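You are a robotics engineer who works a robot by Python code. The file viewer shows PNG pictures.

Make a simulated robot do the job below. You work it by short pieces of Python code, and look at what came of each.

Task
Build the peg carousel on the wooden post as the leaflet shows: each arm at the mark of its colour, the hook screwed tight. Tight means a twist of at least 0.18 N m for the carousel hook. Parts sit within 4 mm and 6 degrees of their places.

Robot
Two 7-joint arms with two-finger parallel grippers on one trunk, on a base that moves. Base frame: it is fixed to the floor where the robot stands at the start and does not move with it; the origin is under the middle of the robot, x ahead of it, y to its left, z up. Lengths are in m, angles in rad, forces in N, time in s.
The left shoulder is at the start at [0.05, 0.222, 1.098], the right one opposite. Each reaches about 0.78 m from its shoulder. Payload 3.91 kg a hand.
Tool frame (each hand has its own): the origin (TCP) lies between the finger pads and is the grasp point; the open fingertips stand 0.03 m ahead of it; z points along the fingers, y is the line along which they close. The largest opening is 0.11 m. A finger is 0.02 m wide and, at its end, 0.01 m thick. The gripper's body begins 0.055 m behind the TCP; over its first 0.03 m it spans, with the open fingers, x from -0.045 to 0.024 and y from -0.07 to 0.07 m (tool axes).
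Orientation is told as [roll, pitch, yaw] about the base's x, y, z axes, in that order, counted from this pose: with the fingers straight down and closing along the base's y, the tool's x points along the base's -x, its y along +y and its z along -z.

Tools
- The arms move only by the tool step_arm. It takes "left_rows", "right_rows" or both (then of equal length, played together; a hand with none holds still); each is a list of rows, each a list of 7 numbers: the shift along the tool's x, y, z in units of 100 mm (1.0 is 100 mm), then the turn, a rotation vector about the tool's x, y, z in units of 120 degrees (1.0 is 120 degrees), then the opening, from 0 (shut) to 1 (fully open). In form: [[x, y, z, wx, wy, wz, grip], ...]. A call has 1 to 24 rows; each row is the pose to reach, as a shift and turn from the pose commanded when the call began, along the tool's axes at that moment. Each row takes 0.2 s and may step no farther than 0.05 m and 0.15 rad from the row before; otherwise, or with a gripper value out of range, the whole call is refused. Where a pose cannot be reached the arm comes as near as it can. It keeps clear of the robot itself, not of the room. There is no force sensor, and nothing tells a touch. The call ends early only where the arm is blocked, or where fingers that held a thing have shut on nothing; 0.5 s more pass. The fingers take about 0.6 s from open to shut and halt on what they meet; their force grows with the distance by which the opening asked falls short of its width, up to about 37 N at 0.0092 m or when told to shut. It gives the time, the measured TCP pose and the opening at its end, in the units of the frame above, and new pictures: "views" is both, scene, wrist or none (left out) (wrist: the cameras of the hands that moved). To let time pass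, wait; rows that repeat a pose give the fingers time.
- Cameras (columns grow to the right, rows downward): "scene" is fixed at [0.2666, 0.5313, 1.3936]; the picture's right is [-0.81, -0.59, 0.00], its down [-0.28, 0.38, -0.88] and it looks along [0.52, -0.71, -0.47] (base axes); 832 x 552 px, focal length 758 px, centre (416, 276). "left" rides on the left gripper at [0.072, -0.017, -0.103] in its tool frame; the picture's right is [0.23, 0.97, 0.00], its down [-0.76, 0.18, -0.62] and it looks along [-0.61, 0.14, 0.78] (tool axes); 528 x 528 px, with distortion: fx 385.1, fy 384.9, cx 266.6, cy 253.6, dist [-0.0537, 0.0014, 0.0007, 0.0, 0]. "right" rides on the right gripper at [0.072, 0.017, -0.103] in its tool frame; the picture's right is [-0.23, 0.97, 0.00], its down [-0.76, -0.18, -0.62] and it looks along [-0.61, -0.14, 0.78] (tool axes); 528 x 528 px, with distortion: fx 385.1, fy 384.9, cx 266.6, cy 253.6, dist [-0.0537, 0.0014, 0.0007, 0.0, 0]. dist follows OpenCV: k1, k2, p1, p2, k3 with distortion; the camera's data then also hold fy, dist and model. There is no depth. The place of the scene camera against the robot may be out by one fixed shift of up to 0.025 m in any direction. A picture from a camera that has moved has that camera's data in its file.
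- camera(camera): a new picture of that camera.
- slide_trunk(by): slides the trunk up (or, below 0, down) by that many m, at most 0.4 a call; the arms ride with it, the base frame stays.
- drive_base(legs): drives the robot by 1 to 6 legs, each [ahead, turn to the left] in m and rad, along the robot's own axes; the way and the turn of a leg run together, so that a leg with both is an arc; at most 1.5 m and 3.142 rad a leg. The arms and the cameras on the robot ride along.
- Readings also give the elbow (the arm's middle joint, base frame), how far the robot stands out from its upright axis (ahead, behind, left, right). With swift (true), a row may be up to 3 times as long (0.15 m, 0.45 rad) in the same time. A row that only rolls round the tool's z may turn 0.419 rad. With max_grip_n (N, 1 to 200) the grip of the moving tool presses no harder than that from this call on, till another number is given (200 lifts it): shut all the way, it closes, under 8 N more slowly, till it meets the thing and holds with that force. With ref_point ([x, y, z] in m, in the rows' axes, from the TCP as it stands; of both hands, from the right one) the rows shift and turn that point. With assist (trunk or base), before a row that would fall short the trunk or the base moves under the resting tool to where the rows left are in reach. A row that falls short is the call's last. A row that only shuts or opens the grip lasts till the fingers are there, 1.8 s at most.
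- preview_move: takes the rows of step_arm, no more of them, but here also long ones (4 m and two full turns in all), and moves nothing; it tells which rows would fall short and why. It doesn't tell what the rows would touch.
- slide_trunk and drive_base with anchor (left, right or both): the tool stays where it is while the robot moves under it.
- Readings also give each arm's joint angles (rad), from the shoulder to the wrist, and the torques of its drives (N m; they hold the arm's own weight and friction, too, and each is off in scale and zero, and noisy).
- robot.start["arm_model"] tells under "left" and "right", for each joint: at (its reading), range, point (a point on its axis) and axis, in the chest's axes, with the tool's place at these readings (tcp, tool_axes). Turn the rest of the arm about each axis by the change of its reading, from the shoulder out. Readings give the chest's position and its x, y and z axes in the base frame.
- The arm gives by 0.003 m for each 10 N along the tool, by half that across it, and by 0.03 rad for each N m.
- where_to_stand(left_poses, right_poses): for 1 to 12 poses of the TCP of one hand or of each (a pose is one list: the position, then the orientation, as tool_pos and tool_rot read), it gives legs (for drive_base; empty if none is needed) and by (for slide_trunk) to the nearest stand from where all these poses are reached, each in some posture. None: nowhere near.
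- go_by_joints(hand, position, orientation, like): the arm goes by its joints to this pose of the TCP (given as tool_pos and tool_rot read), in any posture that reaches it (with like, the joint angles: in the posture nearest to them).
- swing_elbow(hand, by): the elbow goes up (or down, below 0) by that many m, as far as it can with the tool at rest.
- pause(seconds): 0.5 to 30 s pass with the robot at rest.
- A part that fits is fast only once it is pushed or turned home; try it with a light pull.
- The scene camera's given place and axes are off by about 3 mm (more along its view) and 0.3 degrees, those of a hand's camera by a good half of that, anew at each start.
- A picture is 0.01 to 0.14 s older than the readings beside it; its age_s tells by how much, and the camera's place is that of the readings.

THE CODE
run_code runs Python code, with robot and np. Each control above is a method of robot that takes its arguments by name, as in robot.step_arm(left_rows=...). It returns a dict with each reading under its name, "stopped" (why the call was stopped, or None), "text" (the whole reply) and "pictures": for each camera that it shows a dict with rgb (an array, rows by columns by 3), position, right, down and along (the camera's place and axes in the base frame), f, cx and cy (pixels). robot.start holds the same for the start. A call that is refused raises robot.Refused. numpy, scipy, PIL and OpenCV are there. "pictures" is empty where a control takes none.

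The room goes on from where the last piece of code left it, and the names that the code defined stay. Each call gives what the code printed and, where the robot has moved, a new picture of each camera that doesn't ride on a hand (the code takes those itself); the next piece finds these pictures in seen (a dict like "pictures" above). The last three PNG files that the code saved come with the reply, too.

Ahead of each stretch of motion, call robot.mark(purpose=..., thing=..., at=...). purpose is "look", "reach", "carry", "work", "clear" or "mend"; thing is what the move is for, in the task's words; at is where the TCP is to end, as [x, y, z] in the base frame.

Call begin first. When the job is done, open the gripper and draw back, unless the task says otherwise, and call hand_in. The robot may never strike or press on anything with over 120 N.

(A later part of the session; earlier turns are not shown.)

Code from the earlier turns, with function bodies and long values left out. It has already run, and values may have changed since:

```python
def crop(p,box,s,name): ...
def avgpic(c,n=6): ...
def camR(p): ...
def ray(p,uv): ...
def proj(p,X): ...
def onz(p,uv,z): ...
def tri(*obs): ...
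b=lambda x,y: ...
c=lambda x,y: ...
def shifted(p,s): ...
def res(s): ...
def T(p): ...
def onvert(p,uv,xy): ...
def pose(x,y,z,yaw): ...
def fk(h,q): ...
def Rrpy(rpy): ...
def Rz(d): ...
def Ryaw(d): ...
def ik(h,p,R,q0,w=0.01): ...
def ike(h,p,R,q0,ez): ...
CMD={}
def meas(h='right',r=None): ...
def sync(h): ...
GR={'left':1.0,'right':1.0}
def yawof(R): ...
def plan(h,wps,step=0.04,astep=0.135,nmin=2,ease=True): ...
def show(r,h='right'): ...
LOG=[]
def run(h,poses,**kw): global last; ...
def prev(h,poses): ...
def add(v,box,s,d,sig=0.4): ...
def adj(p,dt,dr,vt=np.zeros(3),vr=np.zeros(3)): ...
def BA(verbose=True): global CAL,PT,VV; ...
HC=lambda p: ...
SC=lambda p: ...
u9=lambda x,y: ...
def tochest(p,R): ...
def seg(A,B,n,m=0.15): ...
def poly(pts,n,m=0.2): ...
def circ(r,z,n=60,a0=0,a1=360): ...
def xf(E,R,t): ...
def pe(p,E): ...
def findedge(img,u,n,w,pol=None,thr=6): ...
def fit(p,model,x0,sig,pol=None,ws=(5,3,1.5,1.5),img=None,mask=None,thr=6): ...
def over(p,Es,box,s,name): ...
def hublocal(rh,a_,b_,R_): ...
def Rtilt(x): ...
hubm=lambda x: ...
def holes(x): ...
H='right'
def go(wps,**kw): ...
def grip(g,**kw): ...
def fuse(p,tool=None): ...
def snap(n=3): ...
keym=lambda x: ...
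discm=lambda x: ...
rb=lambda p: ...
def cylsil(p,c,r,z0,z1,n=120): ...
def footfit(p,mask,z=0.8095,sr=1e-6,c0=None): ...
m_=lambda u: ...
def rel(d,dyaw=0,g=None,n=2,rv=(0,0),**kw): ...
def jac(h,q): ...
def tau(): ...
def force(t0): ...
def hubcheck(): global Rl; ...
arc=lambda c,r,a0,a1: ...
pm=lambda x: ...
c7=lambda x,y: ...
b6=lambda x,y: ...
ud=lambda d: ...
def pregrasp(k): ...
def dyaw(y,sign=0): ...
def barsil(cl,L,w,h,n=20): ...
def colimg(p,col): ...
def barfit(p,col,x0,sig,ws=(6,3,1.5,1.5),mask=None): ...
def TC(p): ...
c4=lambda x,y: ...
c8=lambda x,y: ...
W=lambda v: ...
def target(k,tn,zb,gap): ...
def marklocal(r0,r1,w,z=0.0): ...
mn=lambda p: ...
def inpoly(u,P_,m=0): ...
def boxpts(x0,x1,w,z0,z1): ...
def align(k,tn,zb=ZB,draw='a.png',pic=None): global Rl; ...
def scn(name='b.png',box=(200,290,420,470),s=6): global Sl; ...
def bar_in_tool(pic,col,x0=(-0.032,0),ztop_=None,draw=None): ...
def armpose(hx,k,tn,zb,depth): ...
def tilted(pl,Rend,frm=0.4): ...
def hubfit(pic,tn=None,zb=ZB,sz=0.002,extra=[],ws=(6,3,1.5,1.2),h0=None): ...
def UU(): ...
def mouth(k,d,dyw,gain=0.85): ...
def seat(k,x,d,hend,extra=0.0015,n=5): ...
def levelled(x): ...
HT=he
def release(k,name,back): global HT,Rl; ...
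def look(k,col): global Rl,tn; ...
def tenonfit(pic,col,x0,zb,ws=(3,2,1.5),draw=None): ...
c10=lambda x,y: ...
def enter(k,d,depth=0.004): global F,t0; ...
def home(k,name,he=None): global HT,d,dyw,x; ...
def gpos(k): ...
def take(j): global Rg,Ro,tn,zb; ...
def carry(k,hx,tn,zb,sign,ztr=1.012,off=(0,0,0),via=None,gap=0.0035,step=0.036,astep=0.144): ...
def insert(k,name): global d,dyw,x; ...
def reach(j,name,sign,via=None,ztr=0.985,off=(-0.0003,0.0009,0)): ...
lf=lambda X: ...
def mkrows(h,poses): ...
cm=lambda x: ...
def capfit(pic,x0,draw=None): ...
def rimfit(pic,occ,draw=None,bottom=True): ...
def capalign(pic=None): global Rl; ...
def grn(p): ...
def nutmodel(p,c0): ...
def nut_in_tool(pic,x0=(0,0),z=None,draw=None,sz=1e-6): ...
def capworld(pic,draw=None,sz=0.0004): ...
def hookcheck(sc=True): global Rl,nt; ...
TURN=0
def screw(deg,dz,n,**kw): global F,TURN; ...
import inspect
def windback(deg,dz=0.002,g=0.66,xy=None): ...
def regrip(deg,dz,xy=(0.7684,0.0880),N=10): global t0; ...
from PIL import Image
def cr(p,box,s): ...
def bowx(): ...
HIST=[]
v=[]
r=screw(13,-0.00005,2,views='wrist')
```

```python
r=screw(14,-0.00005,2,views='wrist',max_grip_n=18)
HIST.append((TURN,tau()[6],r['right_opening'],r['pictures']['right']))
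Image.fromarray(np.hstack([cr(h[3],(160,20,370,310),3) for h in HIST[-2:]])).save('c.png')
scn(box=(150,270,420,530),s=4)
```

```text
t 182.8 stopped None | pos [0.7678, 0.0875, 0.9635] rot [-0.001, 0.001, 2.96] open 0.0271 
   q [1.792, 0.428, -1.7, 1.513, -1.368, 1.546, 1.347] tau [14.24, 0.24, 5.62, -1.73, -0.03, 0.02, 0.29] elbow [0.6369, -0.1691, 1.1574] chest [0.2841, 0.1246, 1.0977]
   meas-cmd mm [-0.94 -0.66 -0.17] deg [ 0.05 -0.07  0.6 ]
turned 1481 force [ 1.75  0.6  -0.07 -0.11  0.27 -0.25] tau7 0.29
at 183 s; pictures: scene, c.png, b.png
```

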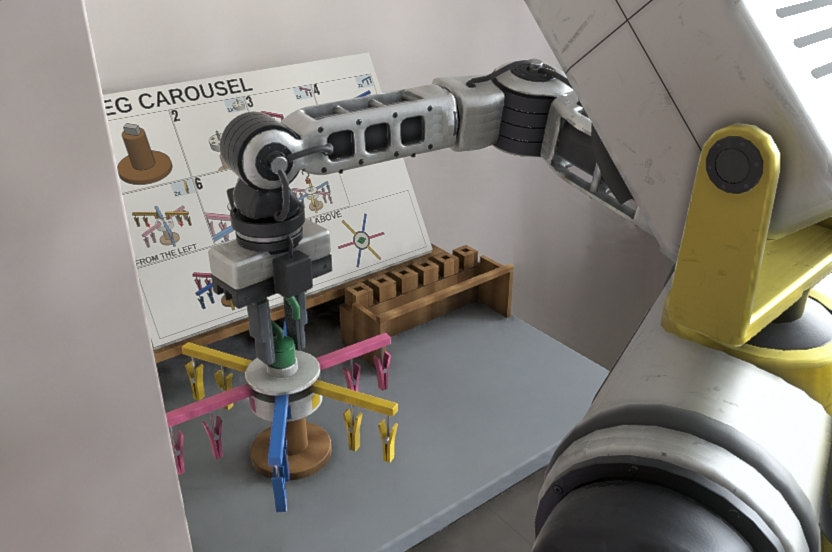

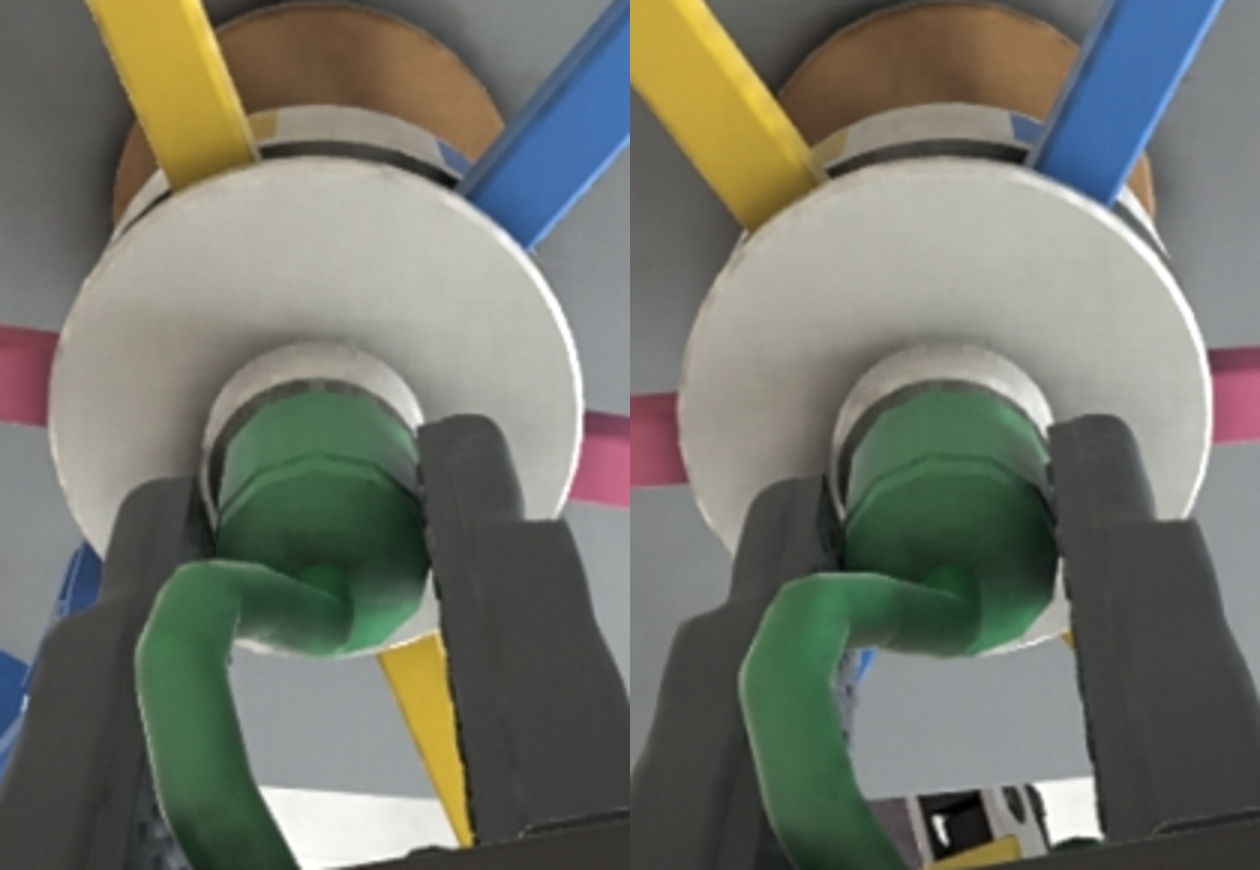

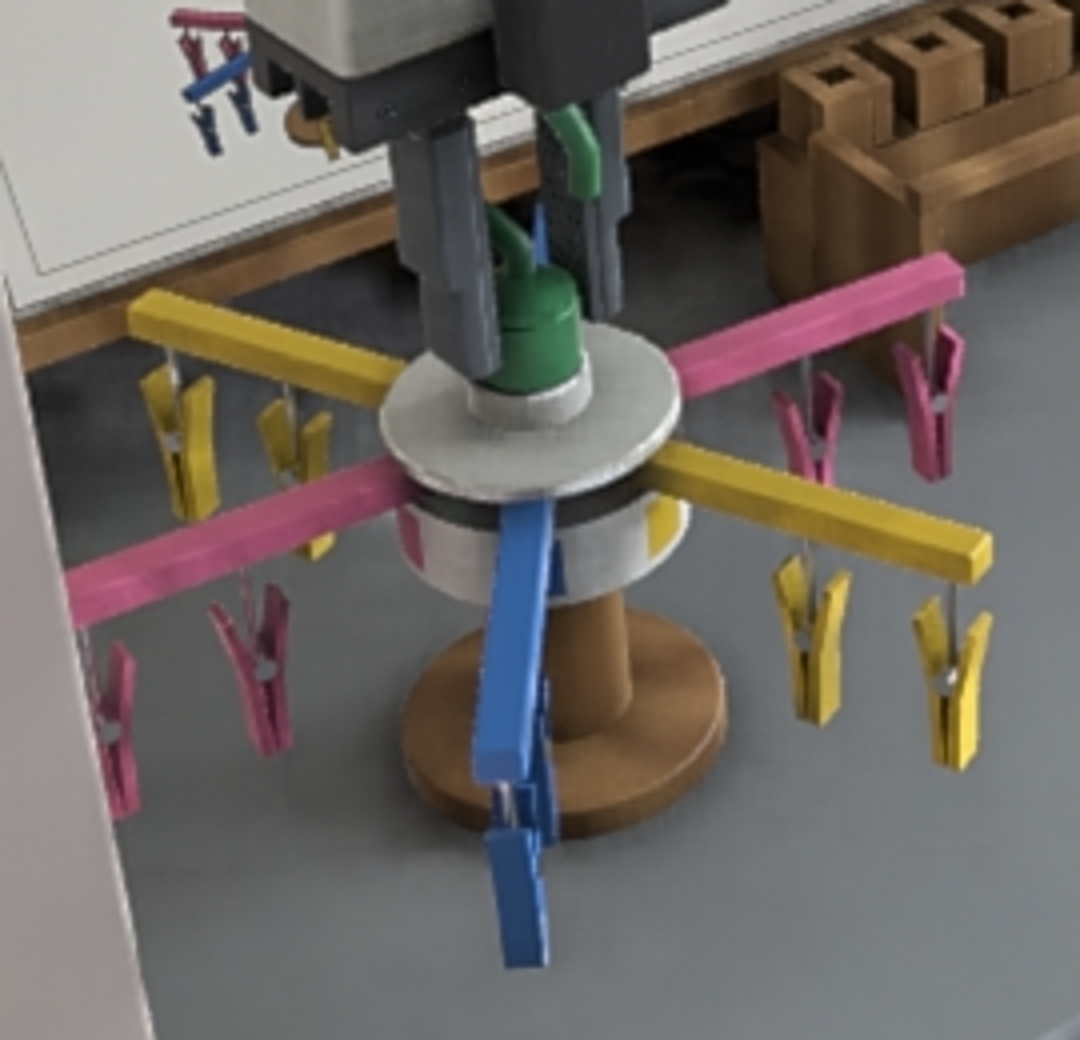

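```python
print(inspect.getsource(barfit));print(HT)
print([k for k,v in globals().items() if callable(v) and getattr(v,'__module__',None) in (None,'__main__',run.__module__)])
Rn=snap(4);Image.fromarray(np.clip(Rn['rgb'],0,255).astype(np.uint8)).resize((1056,1056)).save('a.png')
```

```text
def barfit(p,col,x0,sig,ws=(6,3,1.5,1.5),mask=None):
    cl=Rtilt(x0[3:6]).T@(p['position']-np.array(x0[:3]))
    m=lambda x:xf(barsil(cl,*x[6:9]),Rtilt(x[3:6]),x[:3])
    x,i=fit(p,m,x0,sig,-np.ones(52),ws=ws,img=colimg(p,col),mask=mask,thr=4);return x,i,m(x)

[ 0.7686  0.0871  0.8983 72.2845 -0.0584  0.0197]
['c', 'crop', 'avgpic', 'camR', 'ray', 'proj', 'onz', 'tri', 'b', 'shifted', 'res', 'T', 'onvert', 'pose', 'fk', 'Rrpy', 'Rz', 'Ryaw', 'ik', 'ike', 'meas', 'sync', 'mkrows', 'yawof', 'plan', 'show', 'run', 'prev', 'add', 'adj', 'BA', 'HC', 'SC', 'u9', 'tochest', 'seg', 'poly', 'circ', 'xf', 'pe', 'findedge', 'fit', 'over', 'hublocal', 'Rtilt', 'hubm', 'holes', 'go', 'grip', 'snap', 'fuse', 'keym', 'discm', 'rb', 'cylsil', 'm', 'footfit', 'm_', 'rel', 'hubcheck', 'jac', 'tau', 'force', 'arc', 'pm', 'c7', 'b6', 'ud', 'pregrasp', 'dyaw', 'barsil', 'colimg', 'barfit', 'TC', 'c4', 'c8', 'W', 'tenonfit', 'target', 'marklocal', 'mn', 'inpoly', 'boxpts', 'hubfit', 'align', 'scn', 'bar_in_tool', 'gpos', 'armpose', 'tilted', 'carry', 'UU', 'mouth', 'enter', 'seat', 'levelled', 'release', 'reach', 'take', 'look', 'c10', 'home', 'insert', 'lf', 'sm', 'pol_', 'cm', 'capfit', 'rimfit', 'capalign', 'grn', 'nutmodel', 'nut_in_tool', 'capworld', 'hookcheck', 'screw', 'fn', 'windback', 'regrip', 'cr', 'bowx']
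at 183 s; pictures: a.png
```

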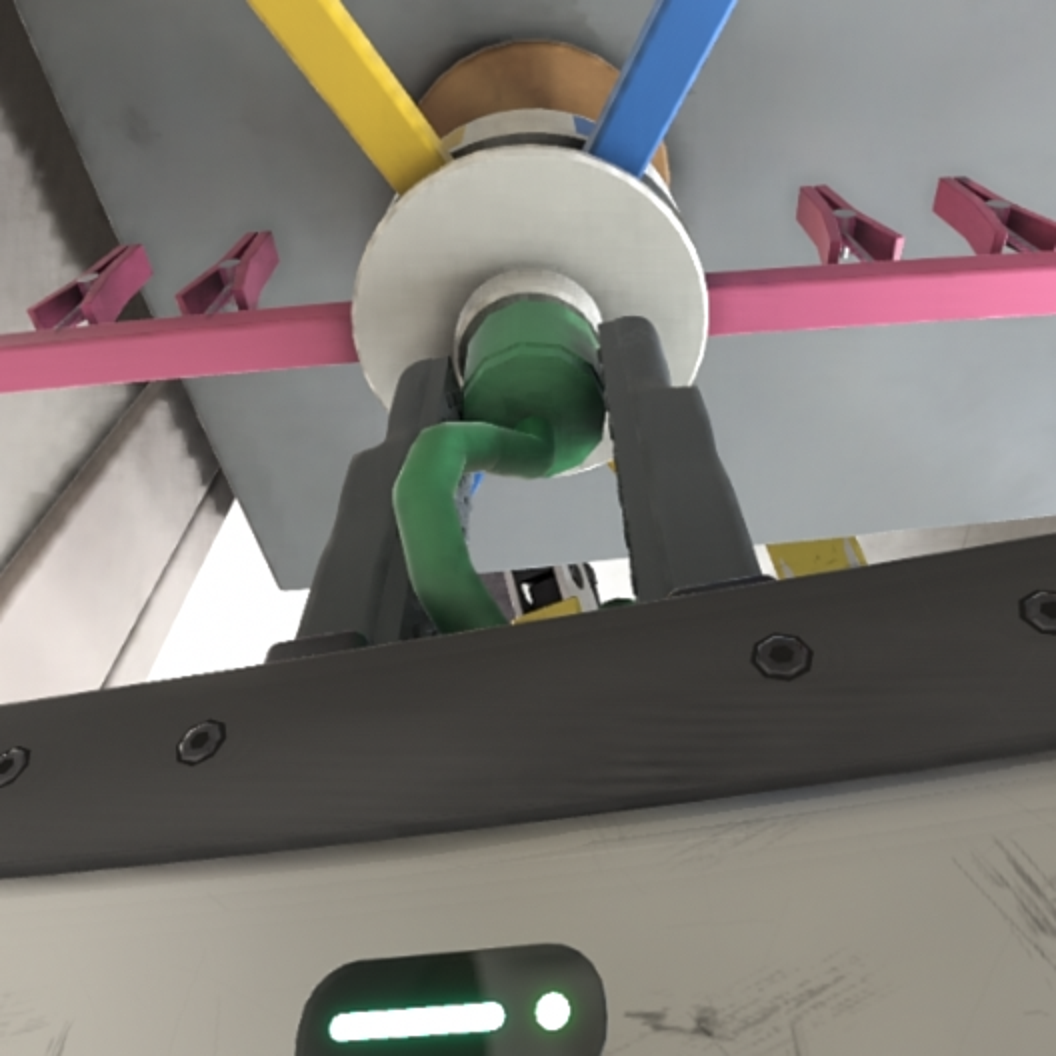

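```python
p=HC(Rn)
for nm,(a,b) in dict(pinkL=((350,364),(5,392)),pinkR=((712,336),(1050,317)),blue=((645,176),(735,2)),yel=((398,190),(252,2))).items():
    A=onz(p,np.array(a)/2,0.9085);B=onz(p,np.array(b)/2,0.9085);d=np.ravel(B-A);print(nm,np.degrees(np.arctan2(d[1],d[0])).round(1),(np.degrees(np.arctan2(d[1],d[0]))%60).round(1))
```

```text
pinkL 70.8 10.8
pinkR -109.4 10.6
blue -47.8 12.2
yel 10.8 10.8
at 183 s; pictures: none, as the robot has not moved
```

```python
robot.mark(purpose='work',thing='carousel, eased square on the post',at=[0.7686,0.0878,0.9636])
r=screw(-3.2,0,1)
Rm=snap(4)
Image.fromarray(np.hstack([cr(p,(0,0,528,330),1) for p in (Rn,Rm)])).save('c.png')
d=np.abs(Rm['rgb'].astype(float)-Rn['rgb'].astype(float));Image.fromarray(np.clip(d*3,0,255).astype(np.uint8)[:340]).resize((1056,680)).save('a.png')
scn(box=(150,270,420,530),s=4)
```

```text
t 183.3 stopped None | pos [0.7677, 0.0874, 0.9634] rot [0.0, 0.0, 3.005] open 0.0268 
   q [1.791, 0.428, -1.696, 1.513, -1.37, 1.55, 1.302] tau [13.36, -0.24, 6.31, -1.89, -0.23, 0.08, -0.04] elbow [0.6358, -0.1698, 1.1566] chest [0.284, 0.1246, 1.0978]
   meas-cmd mm [-1.03 -0.76 -0.27] deg [ 0.    0.   -0.03]
turned 1477.8 force [ 3.6   1.63  0.45 -0.31  0.5   0.08] tau7 -0.04
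at 183 s; pictures: scene, c.png, a.png, b.png
```

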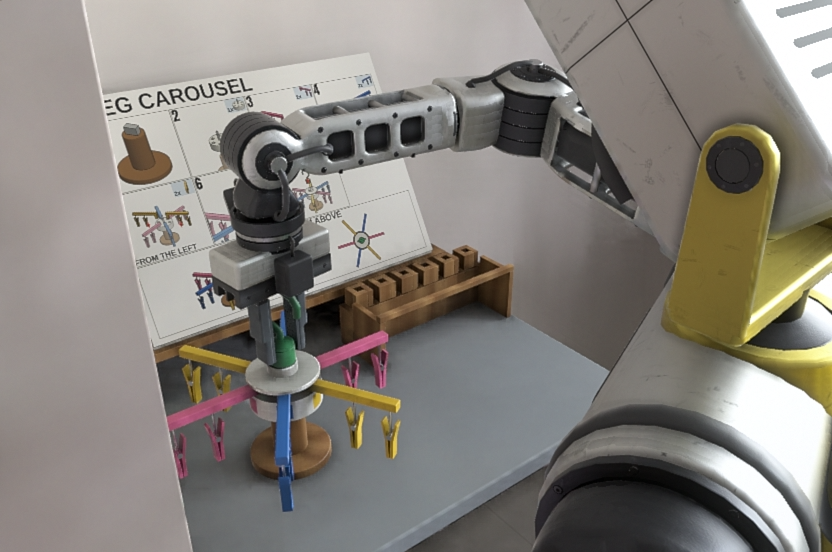

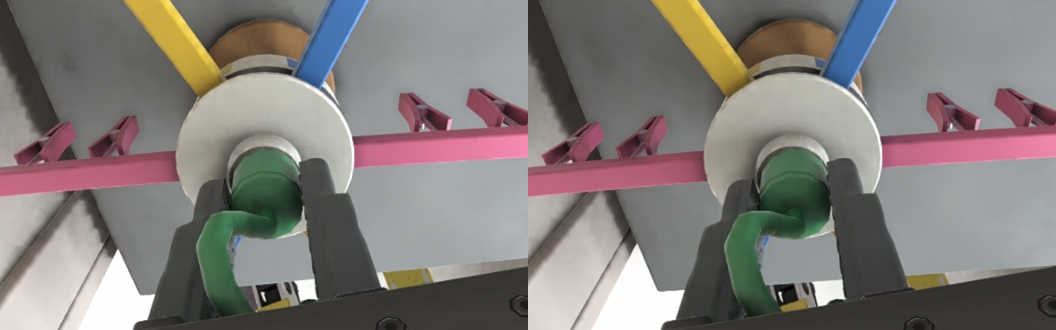

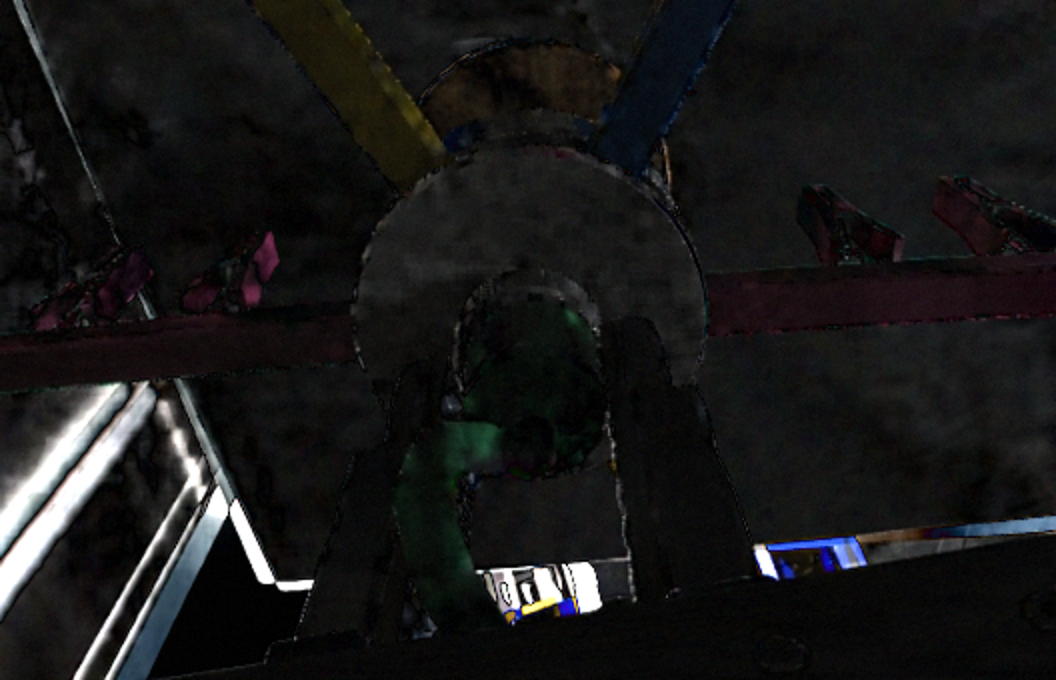

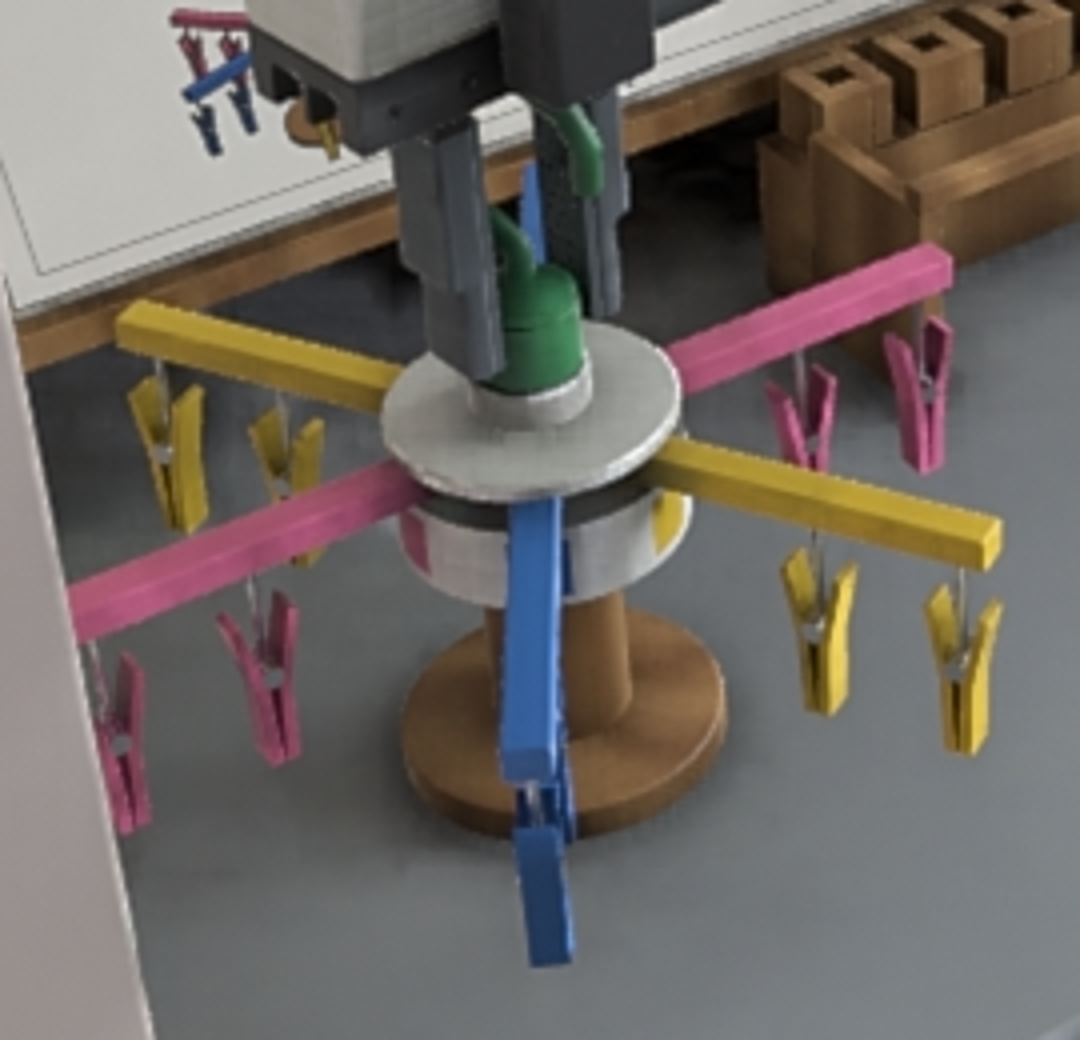

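```python
end=np.array([0.59,-0.03,1.04])
robot.mark(purpose='clear',thing='carousel hook',at=end.tolist())
p0,R0_=CMD[H]
GR[H]=0.75
pl=plan(H,[(p0+[-0.002,0,0.02],0,0.8),(p0+[-0.045,0.002,0.055],0,0.95),(end,0,1.0)],step=0.035)
GR[H]=0
pl=[(p0,R0_,0.75)]+pl
print(np.array([q[0] for q in pl]))
r=prev(H,pl)
if 'every row is in reach' in r:
    r=run(H,pl)
    SF=avgpic('scene',6);crop(SF,(140,250,430,540),4,'b.png')
    RF=snap(3);Image.fromarray(np.clip(RF['rgb'],0,255).astype(np.uint8)).save('a.png')
```

```text
[[ 0.7687  0.0882  0.9637]
 [ 0.7671  0.0882  0.9819]
 [ 0.7467  0.0893  1.0071]
 [ 0.7166  0.0898  1.0207]
 [ 0.6861  0.0798  1.0285]
 [ 0.6595  0.0606  1.0338]
 [ 0.6365  0.0368  1.0372]
 [ 0.6162  0.0105  1.0391]
 [ 0.5978 -0.0172  1.0399]
 [ 0.59   -0.03    1.04  ]]
10 every row is in reach
t 186.2 stopped None | pos [0.5906, -0.0277, 1.0405] rot [-0.001, 0.003, 3.006] open 0.1088 
   q [2.03, 0.974, -1.522, 2.3, -1.093, 1.71, 1.599] tau [7.66, -2.08, 4.39, -3.12, 0.06, 0.13, 0.03] elbow [0.5379, -0.3084, 1.1801] chest [0.2841, 0.1246, 1.0981]
   meas-cmd mm [0.6 2.3 0.5] deg [ 0.03 -0.18  0.03]
at 186 s; pictures: scene, b.png, a.png
```

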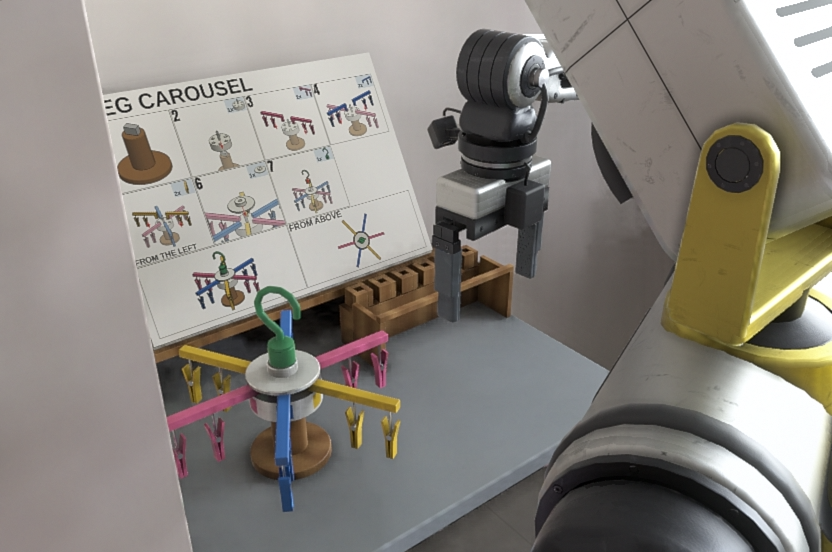

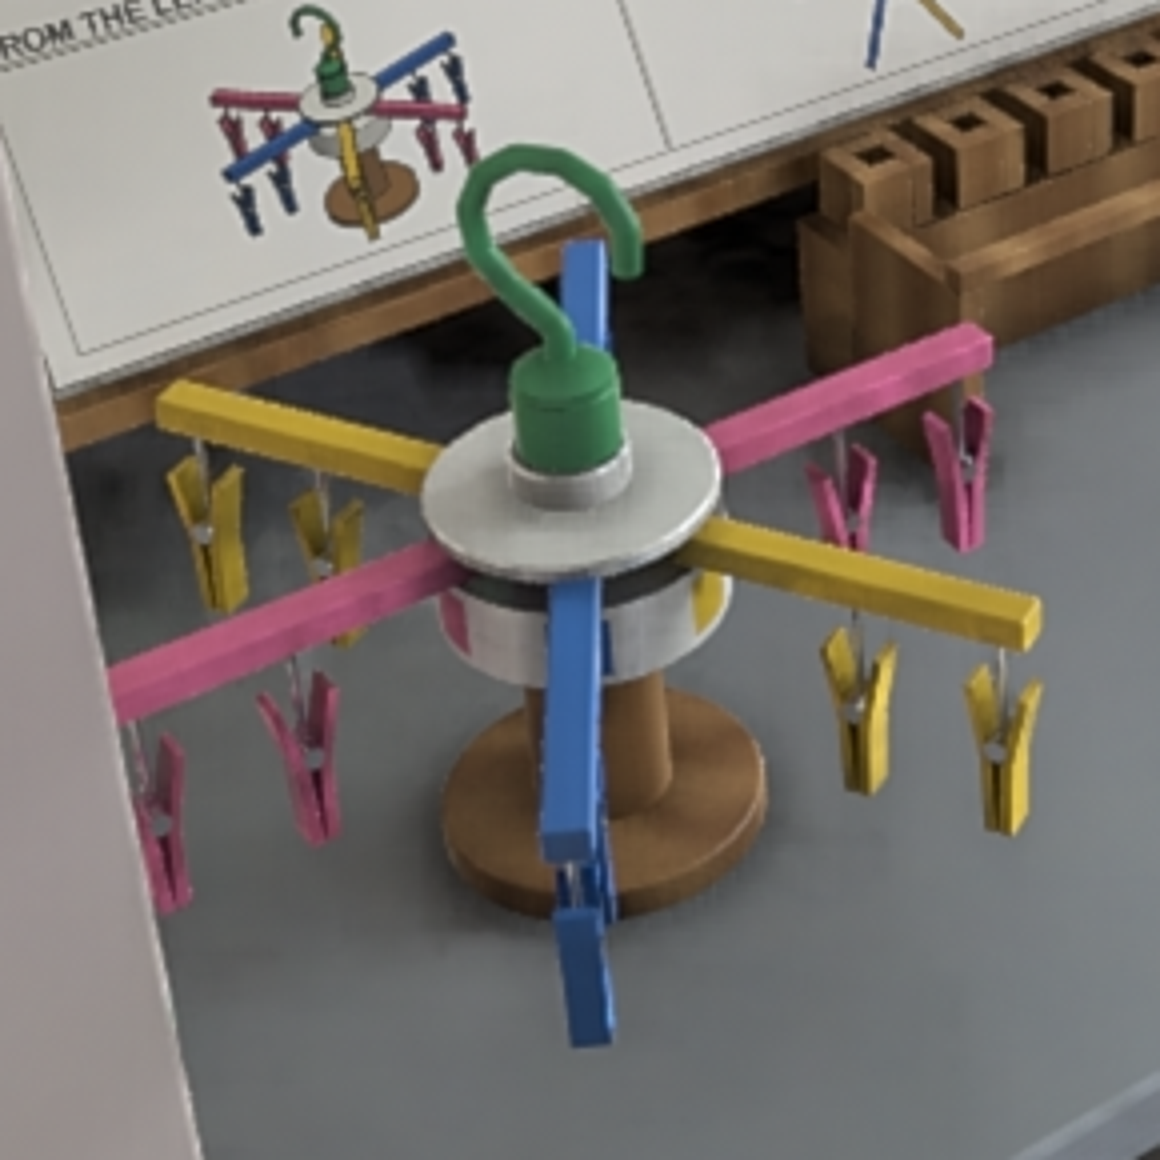

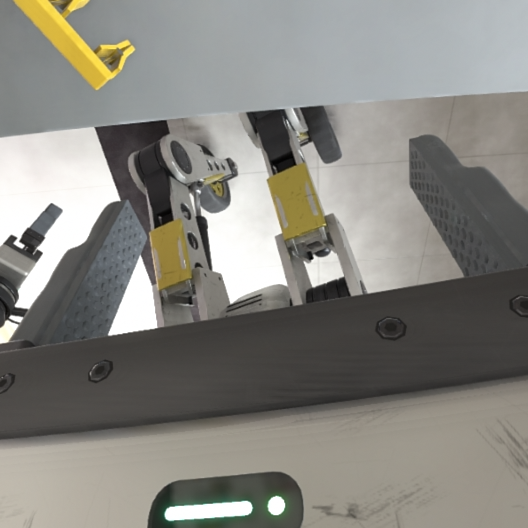

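```python
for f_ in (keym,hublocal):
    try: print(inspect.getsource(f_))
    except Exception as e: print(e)
crop(SF,(100,60,440,345),4,'a.png')
S0=robot.start['pictures']['scene'];Image.fromarray(S0['rgb']).save('b.png')
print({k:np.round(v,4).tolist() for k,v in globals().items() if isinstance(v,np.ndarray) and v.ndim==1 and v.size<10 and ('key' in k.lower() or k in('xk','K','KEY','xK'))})
```

```text
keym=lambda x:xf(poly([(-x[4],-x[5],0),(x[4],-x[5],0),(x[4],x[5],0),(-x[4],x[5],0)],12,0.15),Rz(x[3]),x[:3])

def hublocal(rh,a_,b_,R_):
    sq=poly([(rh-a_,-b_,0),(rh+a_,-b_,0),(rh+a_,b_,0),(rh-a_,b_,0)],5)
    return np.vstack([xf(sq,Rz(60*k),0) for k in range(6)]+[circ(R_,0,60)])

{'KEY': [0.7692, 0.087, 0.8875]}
at 186 s; pictures: a.png, b.png
```

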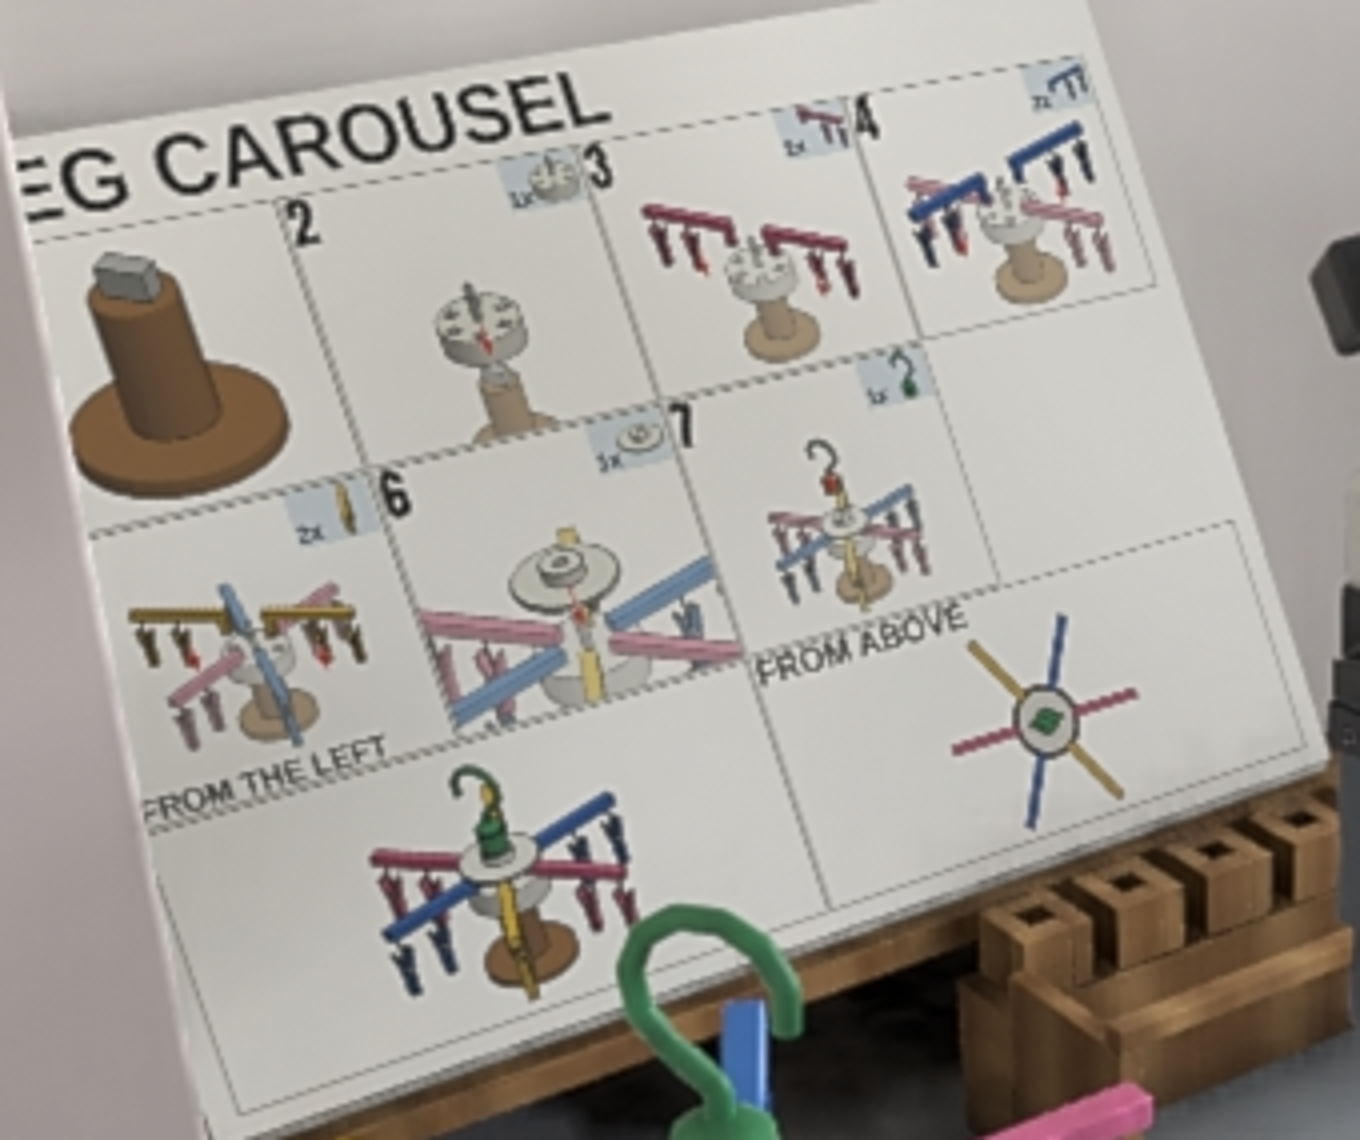

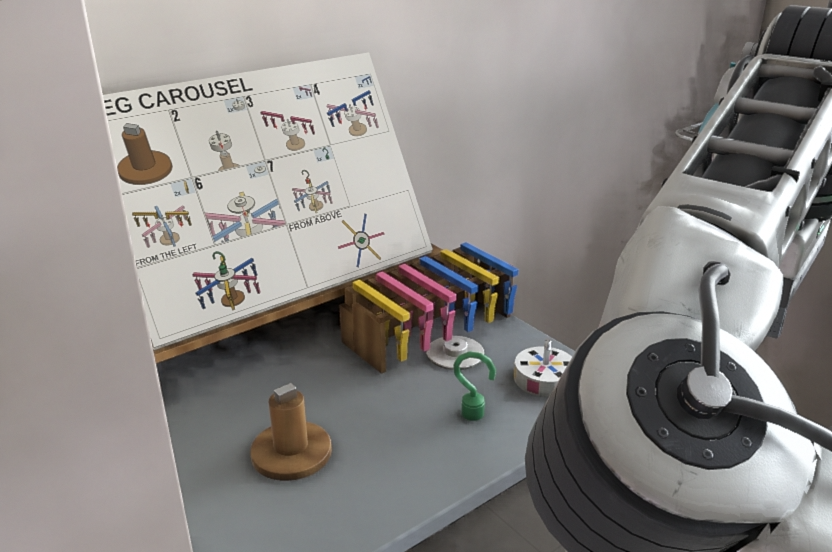

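Request:
hand_in()

```text
Handed in.
```

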